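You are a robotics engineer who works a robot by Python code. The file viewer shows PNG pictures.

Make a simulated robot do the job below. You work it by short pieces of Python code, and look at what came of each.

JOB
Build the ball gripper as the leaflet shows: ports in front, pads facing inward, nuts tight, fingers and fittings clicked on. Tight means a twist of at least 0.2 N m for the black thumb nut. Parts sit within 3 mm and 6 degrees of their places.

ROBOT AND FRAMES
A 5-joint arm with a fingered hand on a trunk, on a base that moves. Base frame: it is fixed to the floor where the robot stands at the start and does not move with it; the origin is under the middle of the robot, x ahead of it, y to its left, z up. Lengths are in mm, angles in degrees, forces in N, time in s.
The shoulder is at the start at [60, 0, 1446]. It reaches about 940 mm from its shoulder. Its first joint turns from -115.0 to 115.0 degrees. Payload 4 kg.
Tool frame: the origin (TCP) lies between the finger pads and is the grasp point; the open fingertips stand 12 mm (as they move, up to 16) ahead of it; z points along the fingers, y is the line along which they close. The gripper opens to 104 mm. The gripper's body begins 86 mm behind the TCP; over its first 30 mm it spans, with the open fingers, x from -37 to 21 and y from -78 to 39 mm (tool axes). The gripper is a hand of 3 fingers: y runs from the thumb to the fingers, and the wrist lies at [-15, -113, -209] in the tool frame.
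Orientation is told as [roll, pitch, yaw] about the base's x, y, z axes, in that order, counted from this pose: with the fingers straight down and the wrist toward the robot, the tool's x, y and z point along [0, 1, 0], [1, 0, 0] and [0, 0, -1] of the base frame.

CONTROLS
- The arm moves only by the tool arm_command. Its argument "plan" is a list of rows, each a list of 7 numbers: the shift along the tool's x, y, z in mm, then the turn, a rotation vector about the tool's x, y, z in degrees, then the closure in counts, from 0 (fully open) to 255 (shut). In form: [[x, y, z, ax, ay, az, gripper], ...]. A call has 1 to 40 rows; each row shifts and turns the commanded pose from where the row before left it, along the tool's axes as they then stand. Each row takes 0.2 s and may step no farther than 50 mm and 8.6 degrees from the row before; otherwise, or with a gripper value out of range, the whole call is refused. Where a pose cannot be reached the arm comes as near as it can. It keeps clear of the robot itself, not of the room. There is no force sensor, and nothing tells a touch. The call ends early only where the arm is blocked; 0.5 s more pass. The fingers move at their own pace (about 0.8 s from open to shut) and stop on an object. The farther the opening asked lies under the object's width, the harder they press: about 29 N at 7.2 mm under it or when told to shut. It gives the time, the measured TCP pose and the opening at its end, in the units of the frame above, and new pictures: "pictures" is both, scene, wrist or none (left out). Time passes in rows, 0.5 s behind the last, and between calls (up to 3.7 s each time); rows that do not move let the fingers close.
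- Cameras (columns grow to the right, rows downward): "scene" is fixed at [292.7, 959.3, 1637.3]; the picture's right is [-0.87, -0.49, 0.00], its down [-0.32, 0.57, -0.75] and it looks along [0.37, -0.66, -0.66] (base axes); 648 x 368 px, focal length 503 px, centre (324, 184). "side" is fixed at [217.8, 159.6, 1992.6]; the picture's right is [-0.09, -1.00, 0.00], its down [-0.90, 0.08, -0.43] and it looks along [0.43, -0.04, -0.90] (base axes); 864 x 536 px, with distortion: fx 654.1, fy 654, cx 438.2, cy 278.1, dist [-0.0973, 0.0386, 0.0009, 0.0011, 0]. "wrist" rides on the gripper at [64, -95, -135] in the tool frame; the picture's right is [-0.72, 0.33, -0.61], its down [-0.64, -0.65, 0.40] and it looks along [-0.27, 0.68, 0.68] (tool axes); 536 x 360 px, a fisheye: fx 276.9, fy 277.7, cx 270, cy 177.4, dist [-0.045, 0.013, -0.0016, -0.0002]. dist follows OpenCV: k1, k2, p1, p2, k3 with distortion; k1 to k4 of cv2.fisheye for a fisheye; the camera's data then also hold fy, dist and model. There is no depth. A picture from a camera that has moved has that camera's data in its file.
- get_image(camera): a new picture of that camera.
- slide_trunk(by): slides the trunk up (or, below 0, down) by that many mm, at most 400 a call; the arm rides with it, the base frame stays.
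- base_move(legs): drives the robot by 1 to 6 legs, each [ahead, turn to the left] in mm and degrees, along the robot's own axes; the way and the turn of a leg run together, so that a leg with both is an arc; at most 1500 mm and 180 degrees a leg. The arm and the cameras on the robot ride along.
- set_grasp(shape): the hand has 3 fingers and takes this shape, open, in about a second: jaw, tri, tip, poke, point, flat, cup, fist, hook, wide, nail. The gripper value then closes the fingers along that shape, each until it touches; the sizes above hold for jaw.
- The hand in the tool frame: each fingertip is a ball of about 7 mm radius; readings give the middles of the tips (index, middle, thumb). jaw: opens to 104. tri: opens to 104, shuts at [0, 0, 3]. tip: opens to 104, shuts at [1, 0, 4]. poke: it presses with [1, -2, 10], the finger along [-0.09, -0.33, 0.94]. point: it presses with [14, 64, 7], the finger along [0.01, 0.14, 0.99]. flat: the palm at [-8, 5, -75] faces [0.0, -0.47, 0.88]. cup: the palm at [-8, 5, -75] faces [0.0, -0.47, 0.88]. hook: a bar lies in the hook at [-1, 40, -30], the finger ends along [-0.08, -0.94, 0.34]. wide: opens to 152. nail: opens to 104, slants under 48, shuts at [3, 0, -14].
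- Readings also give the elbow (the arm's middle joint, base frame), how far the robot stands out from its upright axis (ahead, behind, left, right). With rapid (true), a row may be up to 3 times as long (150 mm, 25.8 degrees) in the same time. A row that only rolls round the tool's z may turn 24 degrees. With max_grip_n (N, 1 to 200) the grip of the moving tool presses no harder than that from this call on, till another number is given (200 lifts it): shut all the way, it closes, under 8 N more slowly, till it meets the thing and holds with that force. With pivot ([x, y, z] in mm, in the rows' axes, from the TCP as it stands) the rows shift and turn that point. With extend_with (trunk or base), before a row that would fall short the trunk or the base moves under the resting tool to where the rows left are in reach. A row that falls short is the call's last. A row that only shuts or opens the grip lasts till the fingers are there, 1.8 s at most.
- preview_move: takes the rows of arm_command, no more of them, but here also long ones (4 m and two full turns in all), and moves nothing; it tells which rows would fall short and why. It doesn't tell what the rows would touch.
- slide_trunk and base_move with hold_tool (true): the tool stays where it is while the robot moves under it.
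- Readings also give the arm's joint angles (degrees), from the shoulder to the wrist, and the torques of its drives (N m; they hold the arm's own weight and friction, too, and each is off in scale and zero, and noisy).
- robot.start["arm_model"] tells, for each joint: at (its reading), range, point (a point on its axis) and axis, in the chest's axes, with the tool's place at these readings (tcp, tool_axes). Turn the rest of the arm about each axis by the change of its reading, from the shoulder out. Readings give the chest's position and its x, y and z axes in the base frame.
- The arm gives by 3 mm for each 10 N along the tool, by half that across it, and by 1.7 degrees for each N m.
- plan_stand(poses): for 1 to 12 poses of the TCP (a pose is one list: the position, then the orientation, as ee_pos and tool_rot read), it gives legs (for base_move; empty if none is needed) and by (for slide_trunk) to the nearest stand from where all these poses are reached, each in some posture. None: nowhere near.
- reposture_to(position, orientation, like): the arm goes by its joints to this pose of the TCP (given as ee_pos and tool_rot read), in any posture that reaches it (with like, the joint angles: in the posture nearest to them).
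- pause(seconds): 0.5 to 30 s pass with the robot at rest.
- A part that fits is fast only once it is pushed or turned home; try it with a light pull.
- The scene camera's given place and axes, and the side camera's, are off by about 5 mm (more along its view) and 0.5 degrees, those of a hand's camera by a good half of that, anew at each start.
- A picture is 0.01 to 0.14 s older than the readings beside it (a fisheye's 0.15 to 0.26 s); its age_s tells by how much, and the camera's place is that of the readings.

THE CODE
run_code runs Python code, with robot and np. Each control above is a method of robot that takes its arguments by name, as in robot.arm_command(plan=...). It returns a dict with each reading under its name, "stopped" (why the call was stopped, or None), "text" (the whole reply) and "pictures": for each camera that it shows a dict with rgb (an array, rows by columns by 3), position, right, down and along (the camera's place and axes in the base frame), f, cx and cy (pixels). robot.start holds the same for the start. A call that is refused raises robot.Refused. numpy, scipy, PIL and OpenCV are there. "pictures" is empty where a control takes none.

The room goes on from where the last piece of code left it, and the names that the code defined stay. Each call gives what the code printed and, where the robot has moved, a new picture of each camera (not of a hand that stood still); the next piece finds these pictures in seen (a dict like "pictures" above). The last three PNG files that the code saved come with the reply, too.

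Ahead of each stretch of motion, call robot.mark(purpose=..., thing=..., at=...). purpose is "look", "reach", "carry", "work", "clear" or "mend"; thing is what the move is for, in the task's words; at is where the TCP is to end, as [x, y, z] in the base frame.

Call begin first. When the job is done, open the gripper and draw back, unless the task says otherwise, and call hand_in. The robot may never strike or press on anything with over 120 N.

Request:
begin()

```text
The code runs in /workdir/runs/start0.
clock: 0.0
ee_pos: [140.8, 273.1, 955.1]
tool_rot: [2.5, -28.5, 68.0]
finger_gap: 103.6
shape: jaw
fingertips: [[6.6, 58.2, 2.4], [-11.2, 59.3, 4.5], [-0.4, -58.9, 2.2]]
joint angles: [-70.3, 100.8, 0.0, 128.1, 0.0, -114.5, 2.5]
joint torques: [-0.45, -11.11, 0.36, 3.28, 0.16, -0.94, 0.1]
elbow: [170.7, 309.5, 1344.8]
trunk travel left (down, up): [-959.0, 31.0]
robot x, y, heading: [-1.5, 5.1, -0.1]
stands out: [286.0, 286.0, 390.0, 326.0]
chest position: [0.5, 0.1, 1445.8]
chest axes: [[1.0, 0.0, 0.0], [0.0, 1.0, -0.0002], [0.0, 0.0002, 1.0]]
at 0 s; pictures: scene, wrist, side
```

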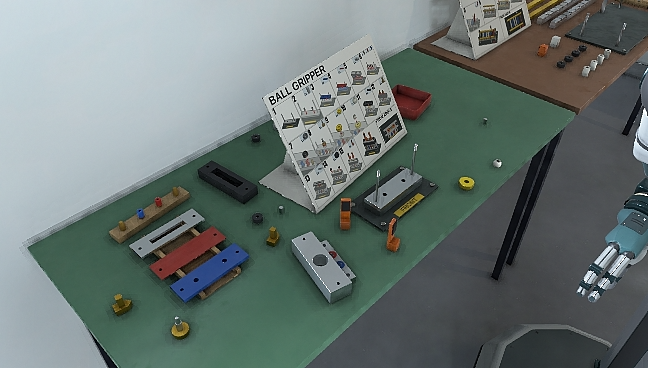

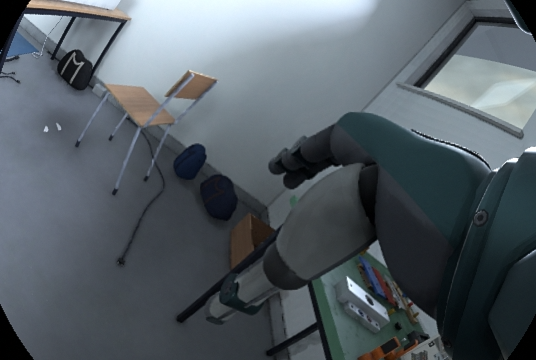

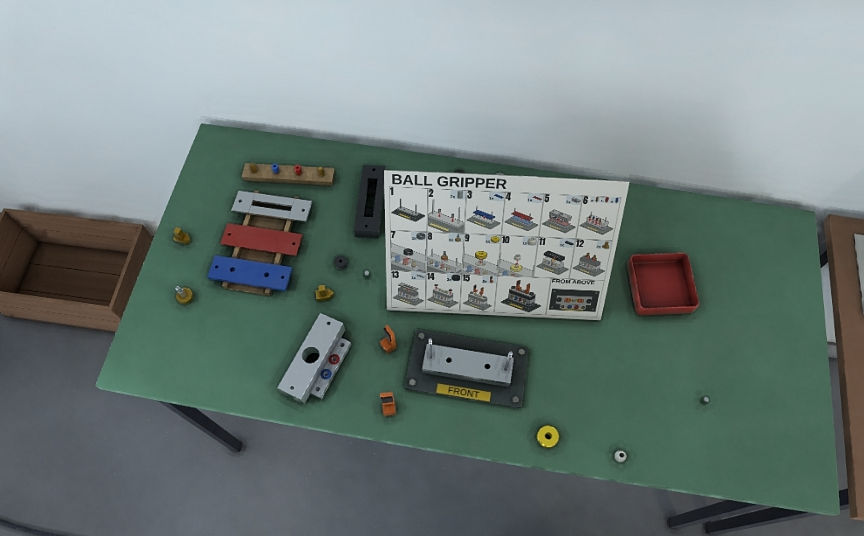

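```python
import cv2, os
from PIL import Image
print(robot.start.keys())
for k,v in robot.start.items():
    if k!='pictures': print(k, v)
for c,p in robot.start['pictures'].items():
    print(c, {k:(v if k!='rgb' else v.shape) for k,v in p.items()})
def crop(img,x0,y0,x1,y1,s,name):
    a=img[y0:y1,x0:x1]
    a=cv2.resize(a,None,fx=s,fy=s,interpolation=cv2.INTER_CUBIC)
    Image.fromarray(a).save(name)
P=robot.start['pictures']
crop(P['side']['rgb'],375,160,640,330,6,'a.png')
crop(P['scene']['rgb'],250,25,420,220,6,'b.png')
print(os.listdir('.'))
```

```text
dict_keys(['stopped', 'text', 'clock', 'ee_pos', 'tool_rot', 'finger_gap', 'shape', 'fingertips', 'joint angles', 'joint torques', 'elbow', 'trunk travel left (down, up)', 'robot x, y, heading', 'stands out', 'chest position', 'chest axes', 'pictures', 'arm_model'])
stopped None
text clock: 0.0
ee_pos: [140.8, 273.1, 955.1]
tool_rot: [2.5, -28.5, 68.0]
finger_gap: 103.6
shape: jaw
fingertips: [[6.6, 58.2, 2.4], [-11.2, 59.3, 4.5], [-0.4, -58.9, 2.2]]
joint angles: [-70.3, 100.8, 0.0, 128.1, 0.0, -114.5, 2.5]
joint torques: [-0.45, -11.11, 0.36, 3.28, 0.16, -0.94, 0.1]
elbow: [170.7, 309.5, 1344.8]
trunk travel left (down, up): [-959.0, 31.0]
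robot x, y, heading: [-1.5, 5.1, -0.1]
stands out: [286.0, 286.0, 390.0, 326.0]
chest position: [0.5, 0.1, 1445.8]
chest axes: [[1.0, 0.0, 0.0], [0.0, 1.0, -0.0002], [0.0, 0.0002, 1.0]]
clock 0.0
ee_pos [140.8, 273.1, 955.1]
tool_rot [2.5, -28.5, 68.0]
finger_gap 103.6
shape jaw
fingertips [[6.6, 58.2, 2.4], [-11.2, 59.3, 4.5], [-0.4, -58.9, 2.2]]
joint angles [-70.3, 100.8, 0.0, 128.1, 0.0, -114.5, 2.5]
joint torques [-0.45, -11.11, 0.36, 3.28, 0.16, -0.94, 0.1]
elbow [170.7, 309.5, 1344.8]
trunk travel left (down, up) [-959.0, 31.0]
robot x, y, heading [-1.5, 5.1, -0.1]
stands out [286.0, 286.0, 390.0, 326.0]
chest position [0.5, 0.1, 1445.8]
chest axes [[1.0, 0.0, 0.0], [0.0, 1.0, -0.0002], [0.0, 0.0002, 1.0]]
arm_model {'at': [-70.33, 100.79, 0.0, 128.11, 0.0, -114.48, 2.53], 'range': [[-112.0, 112.0], [-18.0, 155.0], [0.0, 0.0], [2.0, 147.0], [0.0, 0.0], [-115.0, 115.0], [-172.0, 172.0]], 'point': [[60.0, -0.3, -99.9], [60.0, -0.3, 0.1], [93.7, 93.9, -19.0], [169.8, 307.1, -100.1], [149.3, 249.7, -202.9], [88.2, 78.6, -361.5], [109.6, 138.6, -390.4]], 'axis': [[0.0, 0.0002, -1.0], [-0.9417, 0.3365, 0.0001], [0.0, 0.0, 0.0], [-0.9417, 0.3365, 0.0001], [0.0, 0.0, 0.0], [-0.9417, 0.3365, 0.0001], [0.3064, 0.8575, -0.4133]], 'slides': [False, False, False, False, False, False, False], 'tcp': [139.8, 272.6, -490.2], 'tool_axes': [[-0.9346, 0.3534, 0.0402], [0.3286, 0.8147, 0.4778], [0.1361, 0.4598, -0.8775]]}
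scene {'position': array([ 292.7,  959.3, 1637.3]), 'right': array([-0.8733, -0.4872,  0.    ]), 'down': array([-0.32  ,  0.5736, -0.7541]), 'along': array([ 0.3674, -0.6585, -0.6568]), 'f': 503.0, 'cx': 324.0, 'cy': 184.0, 'age_s': 0.116, 'rgb': (368, 648, 3)}
wrist {'position': array([  30. ,  157.9, 1032.5]), 'right': array([ 0.6956, -0.2695,  0.6659]), 'down': array([ 0.4403, -0.5726, -0.6915]), 'along': array([ 0.5677,  0.7742, -0.2797]), 'f': 276.9, 'cx': 270.0, 'cy': 177.4, 'fy': 277.7, 'dist': array([-0.045 ,  0.013 , -0.0016, -0.0002]), 'model': 'fisheye', 'age_s': 0.202, 'rgb': (360, 536, 3)}
side {'position': array([ 217.8,  159.6, 1992.6]), 'right': array([-0.0892, -0.996 ,  0.    ]), 'down': array([-0.8981,  0.0804, -0.4324]), 'along': array([ 0.4307, -0.0386, -0.9017]), 'f': 654.1, 'cx': 438.2, 'cy': 278.1, 'fy': 654.0, 'dist': array([-0.0973,  0.0386,  0.0009,  0.0011,  0.    ]), 'model': 'radial', 'age_s': 0.066, 'rgb': (536, 864, 3)}
['now.json', '.link', '.new', 'a.png', '.mark', '.shown', 'printed.txt', 'pics', 'b.png']
at 0 s; pictures: a.png, b.png
```

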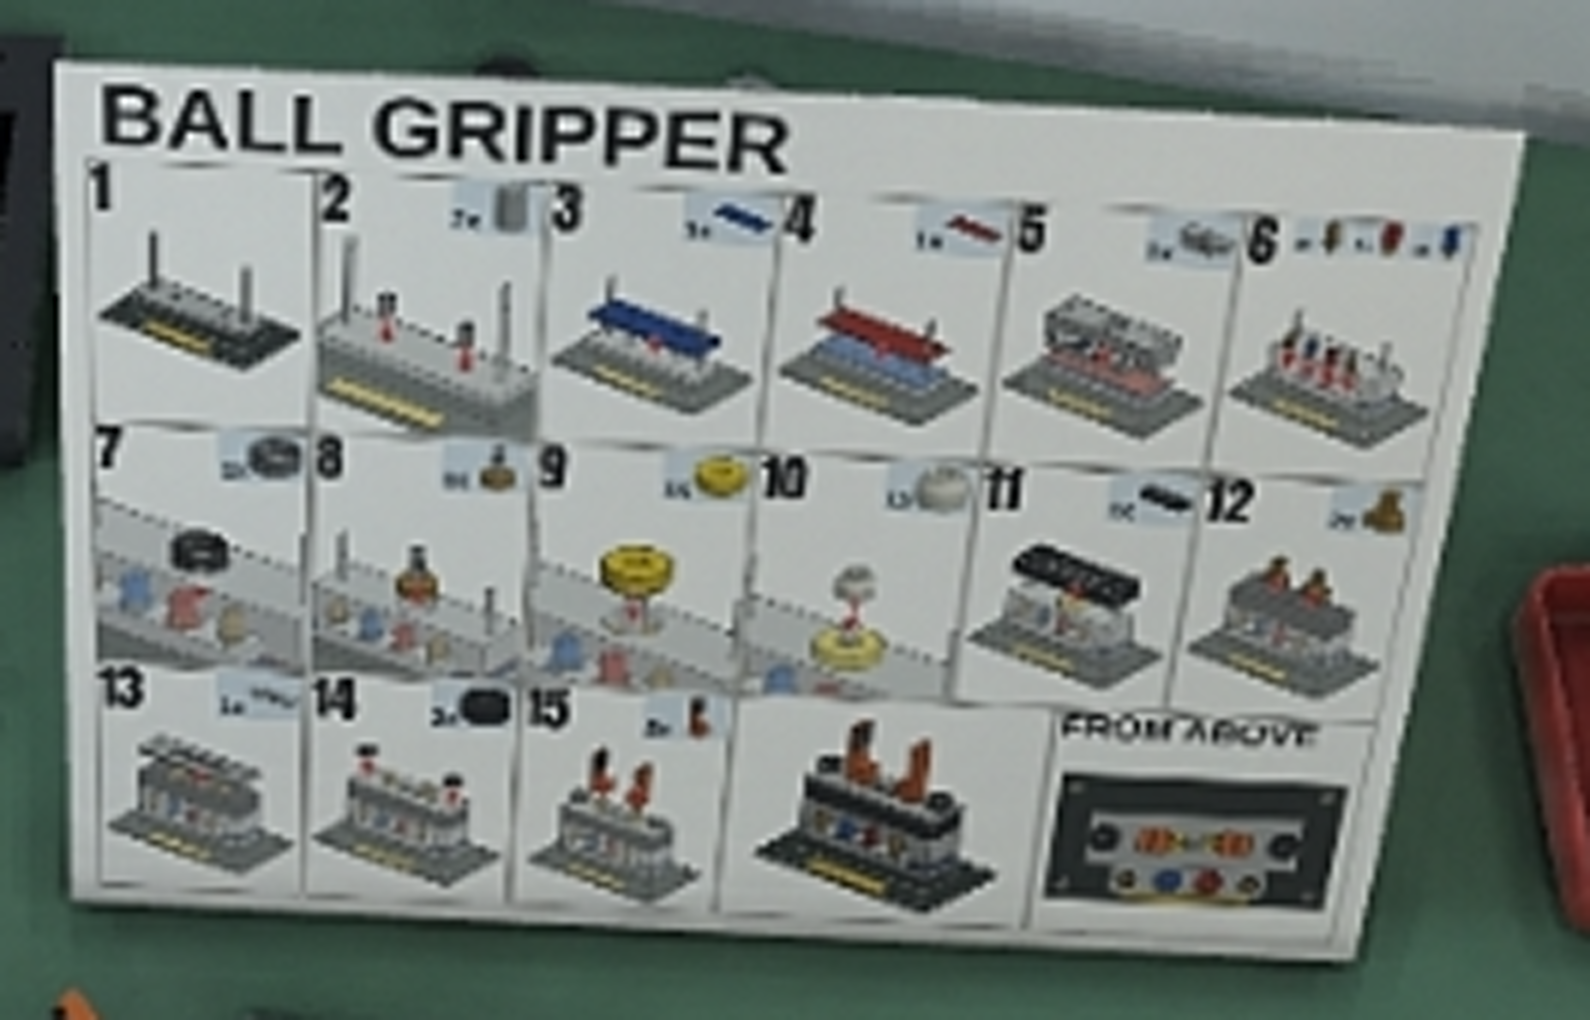

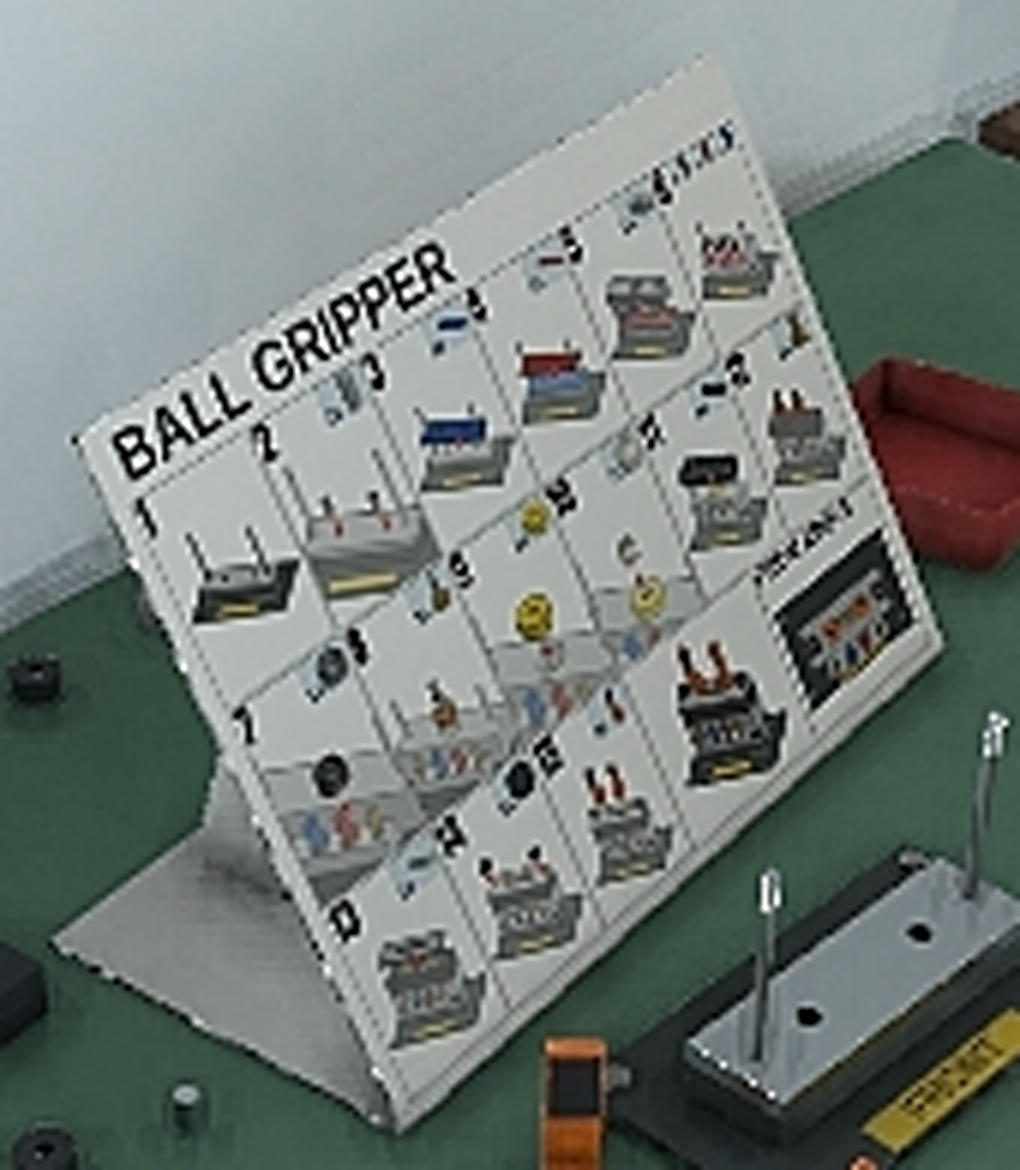

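```python
import time
t=time.time()
def avg(cam,n=8):
    ims=[];
    for i in range(n):
        r=robot.get_image(camera=cam)
        p=r['pictures'][cam]
        ims.append(p['rgb'].astype(np.float32))
    p=dict(p); p['rgb']=np.clip(np.mean(ims,0),0,255).astype(np.uint8); p['sd']=np.std(ims,0).mean()
    return p,r
S0,r=avg('side'); print(S0['sd'], r['text'], time.time()-t)
C0,r=avg('scene'); print(C0['sd'], r['text'])
crop(S0['rgb'],160,150,400,330,6,'a.png')
crop(S0['rgb'],260,300,660,480,4,'b.png')
crop(C0['rgb'],95,125,300,350,6,'c.png')
```

```text
0.70527166 taken 5.2111663818359375
0.6889506 taken
at 0 s; pictures: a.png, b.png, c.png
```

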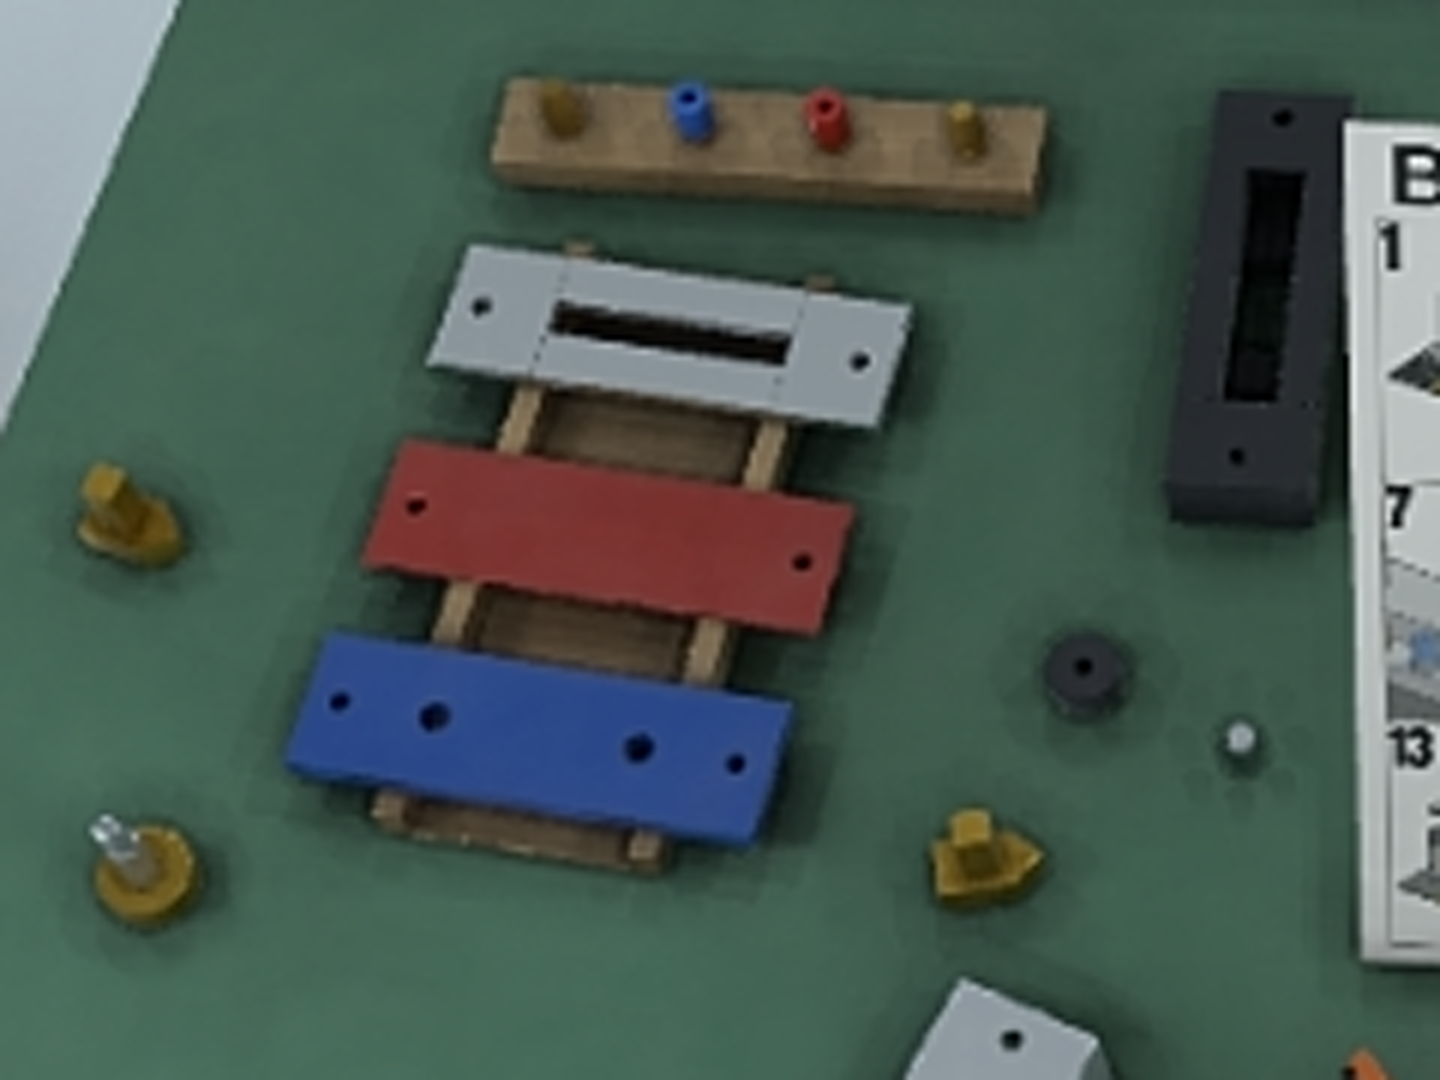

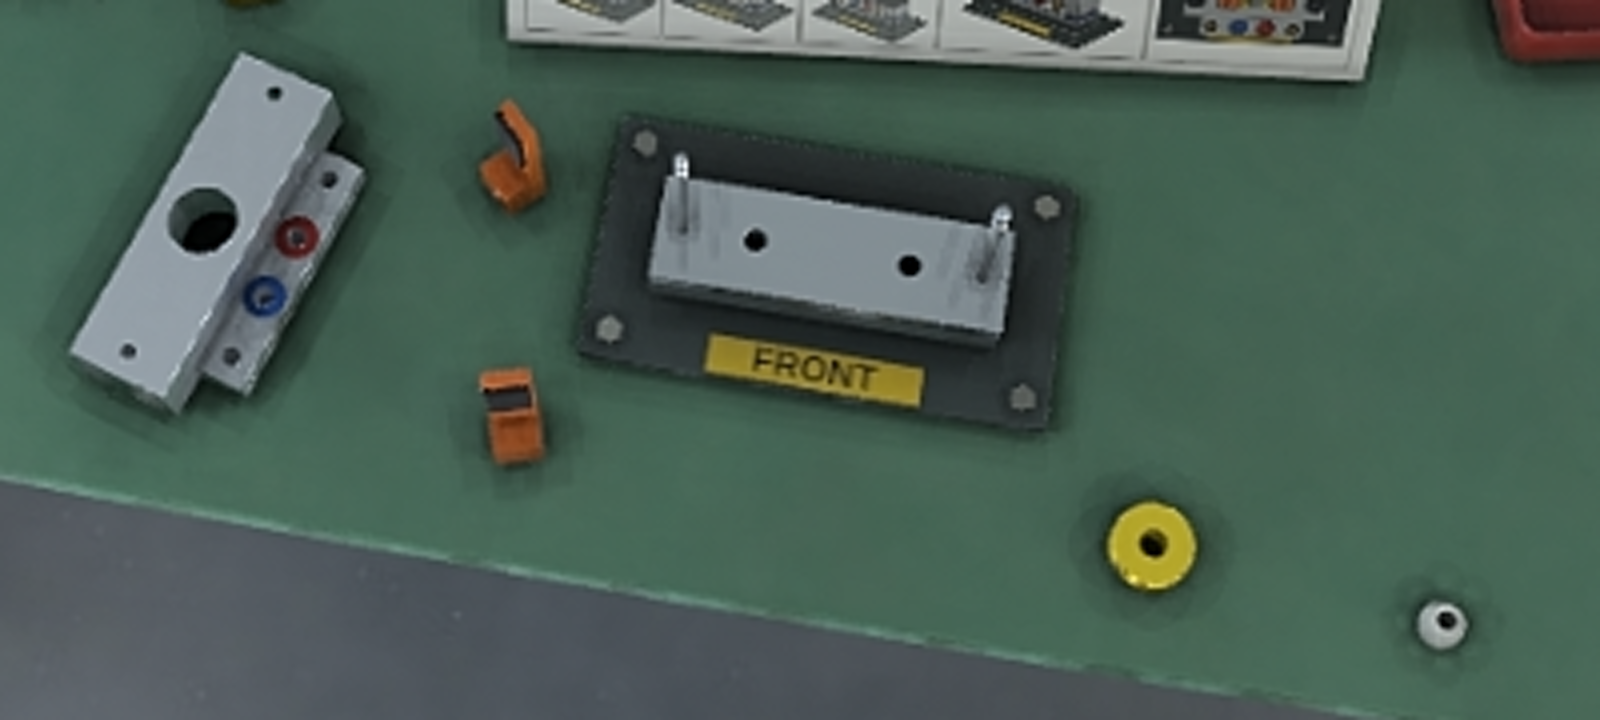

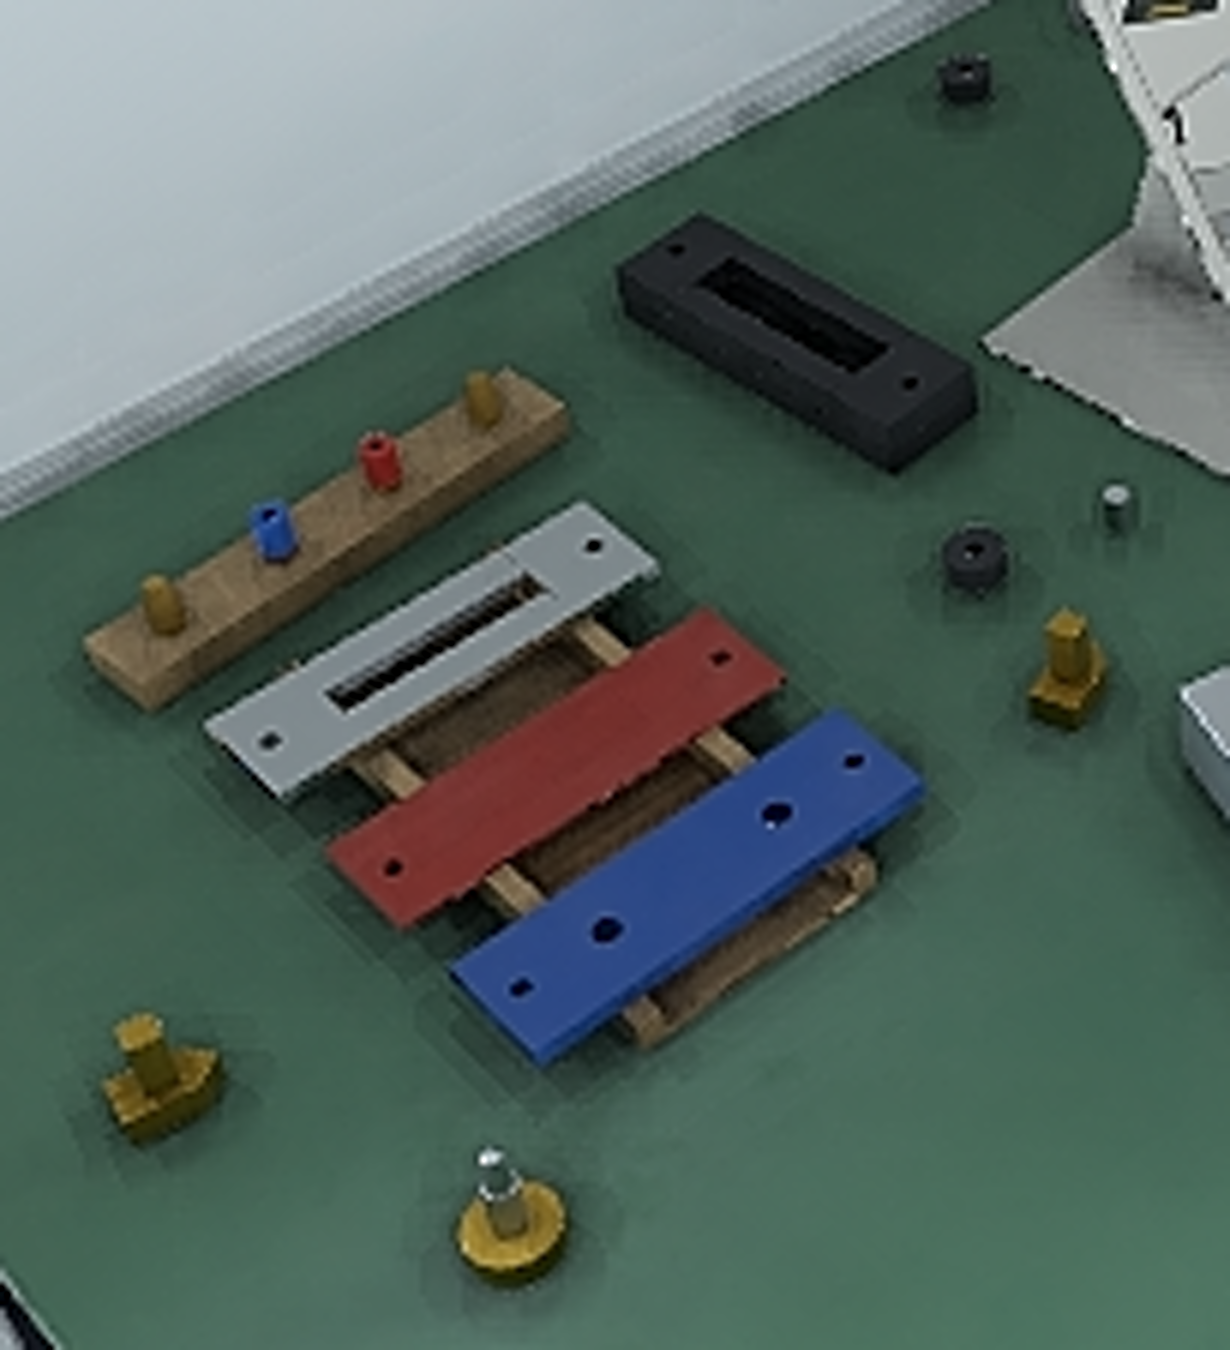

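```python
crop(C0['rgb'],280,110,520,315,6,'a.png')
crop(S0['rgb'],385,180,515,315,10,'b.png')
crop(S0['rgb'],495,180,635,322,10,'c.png')
```

```text
at 0 s; pictures: a.png, b.png, c.png
```

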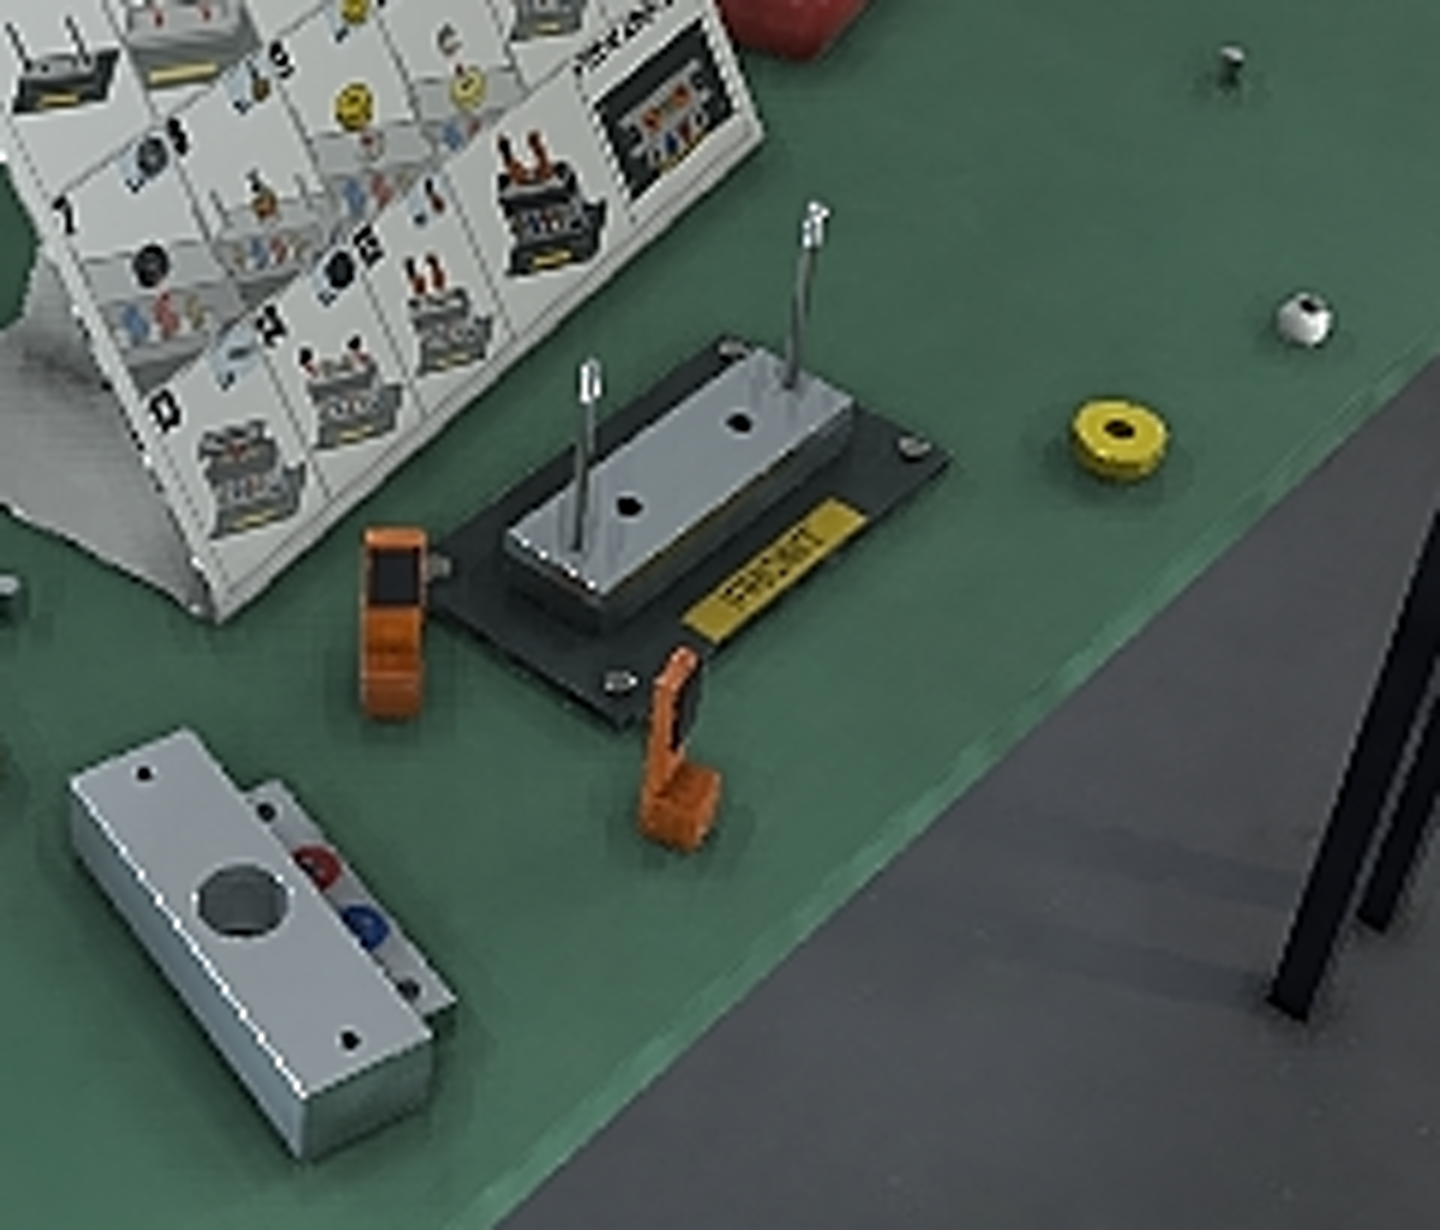

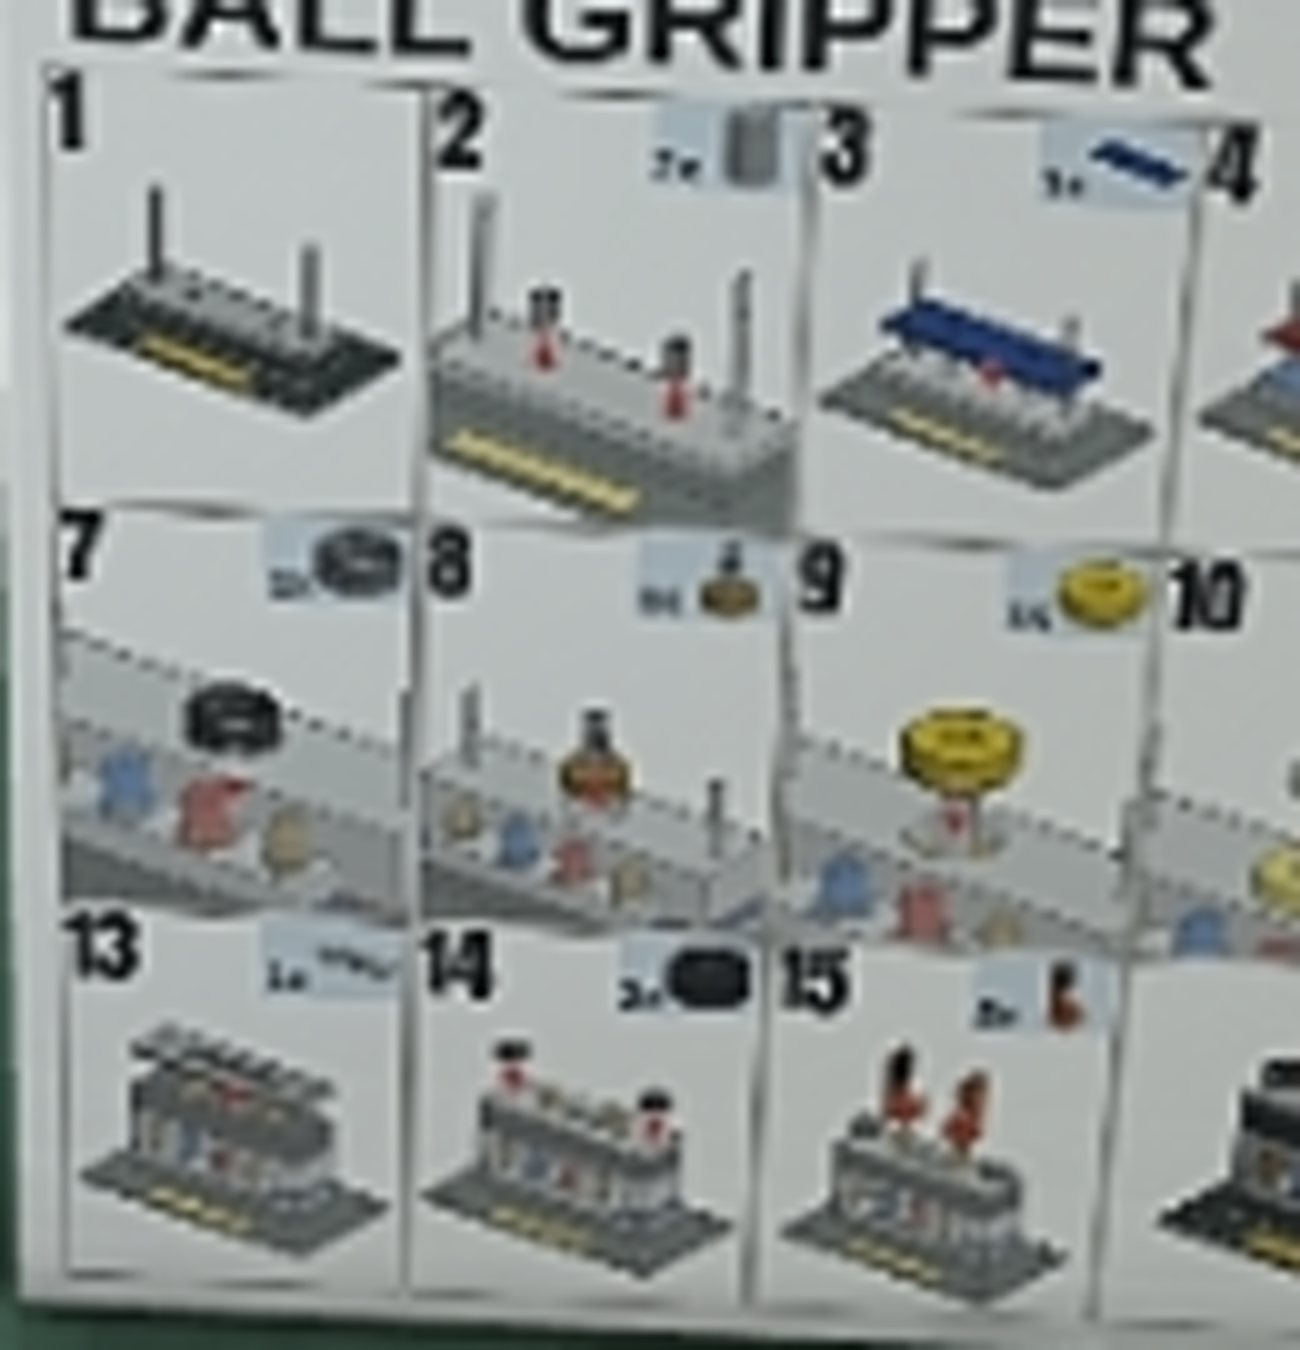

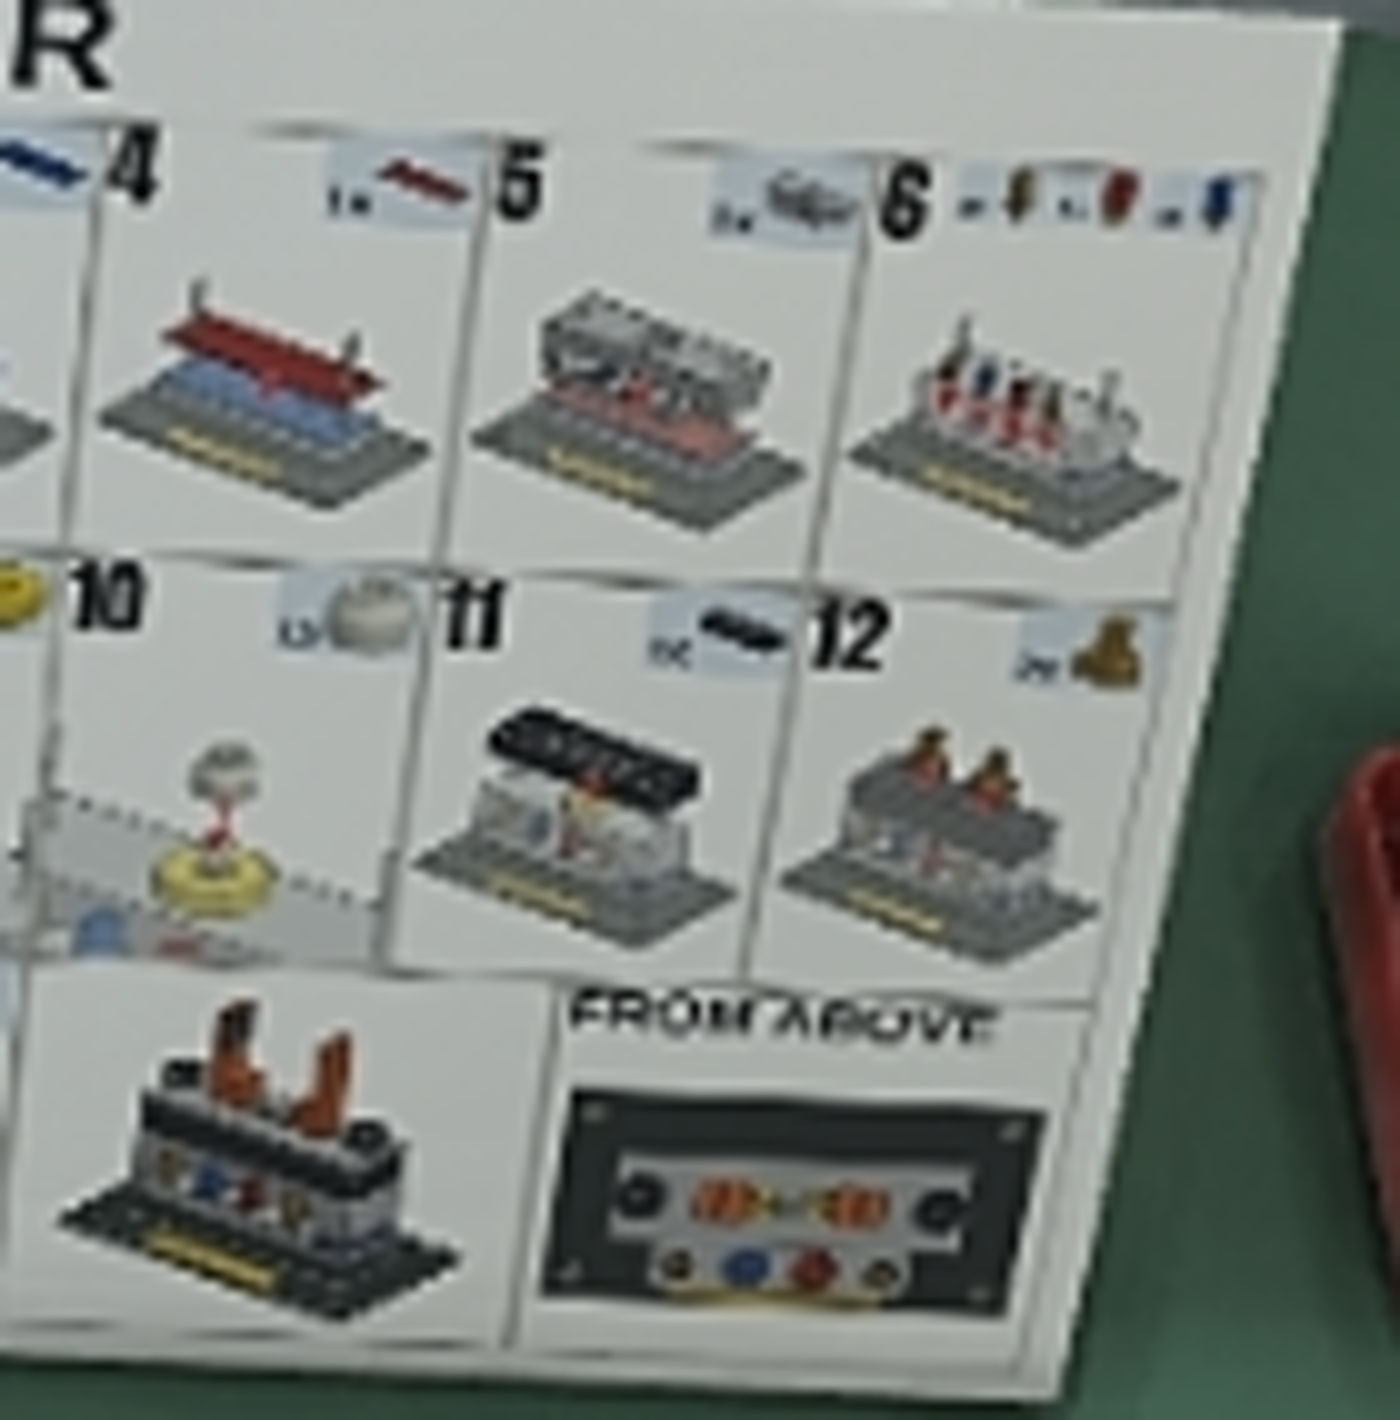

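```python
from scipy.spatial.transform import Rotation as Rot
from scipy.optimize import least_squares
np.set_printoptions(precision=2,suppress=True,linewidth=160)
def camR(p):
    R=np.array([p['right'],p['down'],p['along']],float)
    U,_,Vt=np.linalg.svd(R); return U@Vt
def proj(p,X):
    X=np.atleast_2d(np.array(X,float)); c=(X-p['position'])@camR(p).T
    fx=p['f']; fy=p.get('fy',fx); m=p.get('model')
    if m=='fisheye':
        r=np.hypot(c[:,0],c[:,1]); th=np.arctan2(r,c[:,2]); k=p['dist']
        td=th*(1+k[0]*th**2+k[1]*th**4+k[2]*th**6+k[3]*th**8)
        x=c[:,0]/np.maximum(r,1e-9)*td; y=c[:,1]/np.maximum(r,1e-9)*td
    else:
        x=c[:,0]/c[:,2]; y=c[:,1]/c[:,2]
        if m=='radial':
            k1,k2,p1,p2,k3=p['dist']; r2=x*x+y*y; g=1+k1*r2+k2*r2**2+k3*r2**3
            x,y=x*g+2*p1*x*y+p2*(r2+2*x*x), y*g+p1*(r2+2*y*y)+2*p2*x*y
    return np.stack([fx*x+p['cx'],fy*y+p['cy']],1)
def ray(p,uv):
    fx=p['f']; fy=p.get('fy',fx); m=p.get('model')
    x=(uv[0]-p['cx'])/fx; y=(uv[1]-p['cy'])/fy
    if m=='fisheye':
        td=np.hypot(x,y); th=td; k=p['dist']
        for i in range(20): th=td/(1+k[0]*th**2+k[1]*th**4+k[2]*th**6+k[3]*th**8)
        d=np.array([np.sin(th)*x/max(td,1e-9),np.sin(th)*y/max(td,1e-9),np.cos(th)])
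    else:
        if m=='radial':
            k1,k2,p1,p2,k3=p['dist']; x0,y0=x,y
            for i in range(20):
                r2=x*x+y*y; g=1+k1*r2+k2*r2**2+k3*r2**3
                x,y=(x0-2*p1*x*y-p2*(r2+2*x*x))/g,(y0-p1*(r2+2*y*y)-2*p2*x*y)/g
        d=np.array([x,y,1.]); d/=np.linalg.norm(d)
    return camR(p).T@d
def onz(p,uv,z):
    d=ray(p,uv); o=np.array(p['position'],float); return o+d*(z-o[2])/d[2]
def tri(obs):
    A=np.zeros((3,3)); b=np.zeros(3)
    for p,uv in obs:
        d=ray(p,uv); M=np.eye(3)-np.outer(d,d); A+=M; b+=M@p['position']
    X=np.linalg.solve(A,b)
    return X,np.array([proj(p,X)[0]-uv for p,uv in obs]).ravel()
def uc(x0,y0,s): return lambda u,v:np.array([x0+(u+.5)/s-.5,y0+(v+.5)/s-.5])
sa=uc(160,150,6); sb=uc(260,300,4); cc=uc(95,125,6); ca=uc(280,110,6)
pairs={
'blueL':(sa(339,701),cc(520,988)),'blueR':(sa(735,764),cc(853,761)),'blueDL':(sa(434,716),cc(606,930)),'blueDR':(sa(639,748),cc(777,812)),
'redL':(sa(415,505),cc(393,867)),'redR':(sa(802,562),cc(721,657)),
'covL':(sa(482,306),cc(270,741)),'covR':(sa(859,361),cc(594,546)),
'houF':(sa(1283,118),cc(677,249)),'houN':(sa(1237,456),cc(910,383)),
'nut1':(sa(1083,666),cc(973,551)),'dow1':(sa(1240,738),cc(1116,495)),
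'fitB':(sa(688,97),cc(270,514)),'fitR':(sa(825,105),cc(376,444)),
'sl1':(sa(103,484),cc(140,1030)),'sl2':(sa(971,827),cc(1067,626)),'pist':(sa(103,828),cc(490,1158)),
'bodyF':(sb(274,93),ca(144,773)),'bodyN':(sb(128,351),ca(350,1040)),'bore':(sb(202,220),ca(242,901)),
'p1':(sb(329,179),ca(266,811)),'p4':(sb(231,357),ca(408,990)),
'fxDL':(sb(755,240),ca(629,506)),'fxDR':(sb(909,265),ca(740,423)),
'studL':(sb(681,159),ca(590,366)),'studR':(sb(1003,212),ca(816,208)),
'boltFL':(sb(609,329),ca(620,680)),'boltFR':(sb(1022,397),ca(913,444)),'boltBR':(sb(1046,207),ca(733,347)),'boltBL':(sb(645,142),ca(438,567)),
'yel':(sb(1153,543),ca(1120,429)),'ball':(sb(1446,620),ca(1310,303)),
'dow2':(np.array([706,399.5]),ca(1232,54)),
}
T0={}
for k,(a,b) in pairs.items():
    X,e=tri([(S0,a),(C0,b)]); T0[k]=X; print(k,X,e)
```

```text
blueL [844.83 556.71 818.04] [ 0.07  0.29 -0.25 -0.16]
blueR [808.98 421.03 816.97] [ 0.1   0.44 -0.35 -0.23]
blueDL [836.04 523.74 817.77] [ 0.09  0.38 -0.33 -0.21]
blueDR [817.82 453.53 817.29] [ 0.09  0.4  -0.33 -0.22]
redL [921.9  536.04 813.14] [ 0.11  0.38 -0.33 -0.21]
redR [886.69 400.04 811.77] [ 0.15  0.61 -0.49 -0.33]
covL [999.84 515.3  815.88] [ 0.16  0.51 -0.44 -0.29]
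covR [963.89 379.91 815.45] [ 0.15  0.57 -0.45 -0.3 ]
houF [1047.98  225.64  821.56] [ 0.24  0.9  -0.64 -0.46]
houN [908.92 247.85 821.47] [ 0.17  0.72 -0.52 -0.36]
nut1 [839.54 304.55 807.68] [ 0.15  0.69 -0.51 -0.34]
dow1 [806.82 252.26 809.34] [ 0.12  0.62 -0.45 -0.3 ]
fitB [1070.17  439.08  832.98] [ 0.25  0.78 -0.65 -0.44]
fitR [1062.32  389.49  832.74] [ 0.19  0.62 -0.5  -0.34]
sl1 [926.96 638.43 837.26] [ 0.04  0.12 -0.12 -0.07]
sl2 [770.51 339.56 832.53] [ 0.15  0.76 -0.57 -0.38]
pist [791.06 623.71 845.17] [ 0.03  0.11 -0.1  -0.06]
bodyF [696.47 328.26 829.57] [ 0.07  0.45 -0.34 -0.22]
bodyN [574.69 398.17 829.6 ] [ 0.04  0.4  -0.32 -0.2 ]
bore [635.52 363.41 829.53] [ 0.05  0.33 -0.26 -0.16]
p1 [658.46 305.78 807.99] [ 0.07  0.5  -0.37 -0.23]
p4 [574.63 354.27 807.86] [ 0.03  0.31 -0.24 -0.15]
fxDL [603.85 105.76 825.31] [ 0.1   0.72 -0.48 -0.29]
fxDR [585.23  35.44 824.43] [ 0.12  0.87 -0.57 -0.33]
studL [612.99 138.6  917.95] [ 0.1   0.69 -0.46 -0.28]
studR [576.49   1.71 916.14] [ 0.12  0.87 -0.55 -0.32]
boltFL [573.69 177.21 804.26] [ 0.06  0.52 -0.36 -0.21]
boltFR [523.69 -11.47 803.15] [ 0.09  0.74 -0.49 -0.27]
boltBR [615.32 -35.94 802.16] [ 0.11  0.75 -0.48 -0.28]
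boltBL [665.16 152.95 802.76] [ 0.13  0.9  -0.62 -0.39]
yel [450.17 -61.34 804.82] [ 0.09  0.79 -0.52 -0.26]
ball [ 402.68 -188.58  803.19] [ 0.12  0.92 -0.57 -0.27]
dow2 [ 487.94 -371.13  801.38] [ 0.11  0.67 -0.39 -0.19]
at 0 s; pictures: none, as the robot has not moved
```

```python
sl=uc(375,160,6); cl=uc(250,25,6)
pairs2={'leafTL':(sl(55,62),cl(75,437)),'leafTR':(sl(1525,132),cl(712,55)),'leafBL':(sl(70,900),cl(400,1135)),'leafBR':(sl(1357,960),cl(945,645)),
'tabBL':(np.array([201.5,123.5]),np.array([27,247.])),'tabBR':(np.array([815,211.]),np.array([410,48.])),'tabFR':(np.array([839,513.]),np.array([575,114.])),
}
for k,(a,b) in pairs2.items():
    X,e=tri([(S0,a),(C0,b)]); T0[k]=X; print(k,X,e)
print('FL',onz(S0,(96,386),792))
print('nut2',onz(C0,cc(966,68),806),proj(S0,onz(C0,cc(966,68),806)))
print('hidden',onz(S0,(499,174.5),806),proj(C0,onz(S0,(499,174.5),806)))
def ortho(p,z,x0,x1,y0,y1,s):
    xs=np.arange(x1,x0,-1/s); ys=np.arange(y1,y0,-1/s)
    XX,YY=np.meshgrid(xs,ys,indexing='ij')
    uv=proj(p,np.stack([XX.ravel(),YY.ravel(),np.full(XX.size,z)],1)).astype(np.float32)
    return cv2.remap(p['rgb'],uv[:,0].reshape(XX.shape),uv[:,1].reshape(XX.shape),cv2.INTER_CUBIC)
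def orthog(p,z,x0,x1,y0,y1,s,step=100,name=None):
    im=ortho(p,z,x0,x1,y0,y1,s).copy(); ov=im.copy()
    for x in np.arange(np.ceil(x0/step)*step,x1,step):
        r=int(round((x1-x)*s)); cv2.line(ov,(0,r),(im.shape[1],r),(255,255,0),1); cv2.putText(im,str(int(x)),(2,r-2),0,.45,(255,255,255),1)
    for y in np.arange(np.ceil(y0/step)*step,y1,step):
        c=int(round((y1-y)*s)); cv2.line(ov,(c,0),(c,im.shape[0]),(255,255,0),1); cv2.putText(im,str(int(y)),(c+2,12),0,.45,(255,255,255),1)
    im=cv2.addWeighted(im,.75,ov,.25,0)
    if name: Image.fromarray(im).save(name)
    return im
orthog(S0,795,150,1350,-750,1100,.85,name='a.png')
crop(C0['rgb'],240,110,300,160,14,'b.png')
crop(S0['rgb'],445,160,515,190,14,'c.png')
```

```text
leafTL [ 875.67  194.46 1060.01] [ 0.26  1.   -0.65 -0.5 ]
leafTR [ 819.51 -226.01 1052.26] [ 0.28  1.45 -0.76 -0.57]
leafBL [729.03 217.26 794.21] [ 0.1   0.57 -0.41 -0.26]
leafBR [ 668.39 -204.5   793.81] [ 0.18  1.14 -0.68 -0.4 ]
tabBL [1238.33  624.13  795.22] [ 0.09  0.21 -0.21 -0.13]
tabBR [ 877.51 -740.36  782.16] [ 0.61  3.63 -1.79 -1.23]
tabFR [ 258.62 -577.85  773.35] [ 0.39  1.88 -1.07 -0.38]
FL [619.92 789.45 792.  ]
nut2 [1027.39   39.34  806.  ] [[460.01 175.62]]
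hidden [1022.89  -45.86  806.  ] [[273.59 121.53]]
at 0 s; pictures: a.png, b.png, c.png
```

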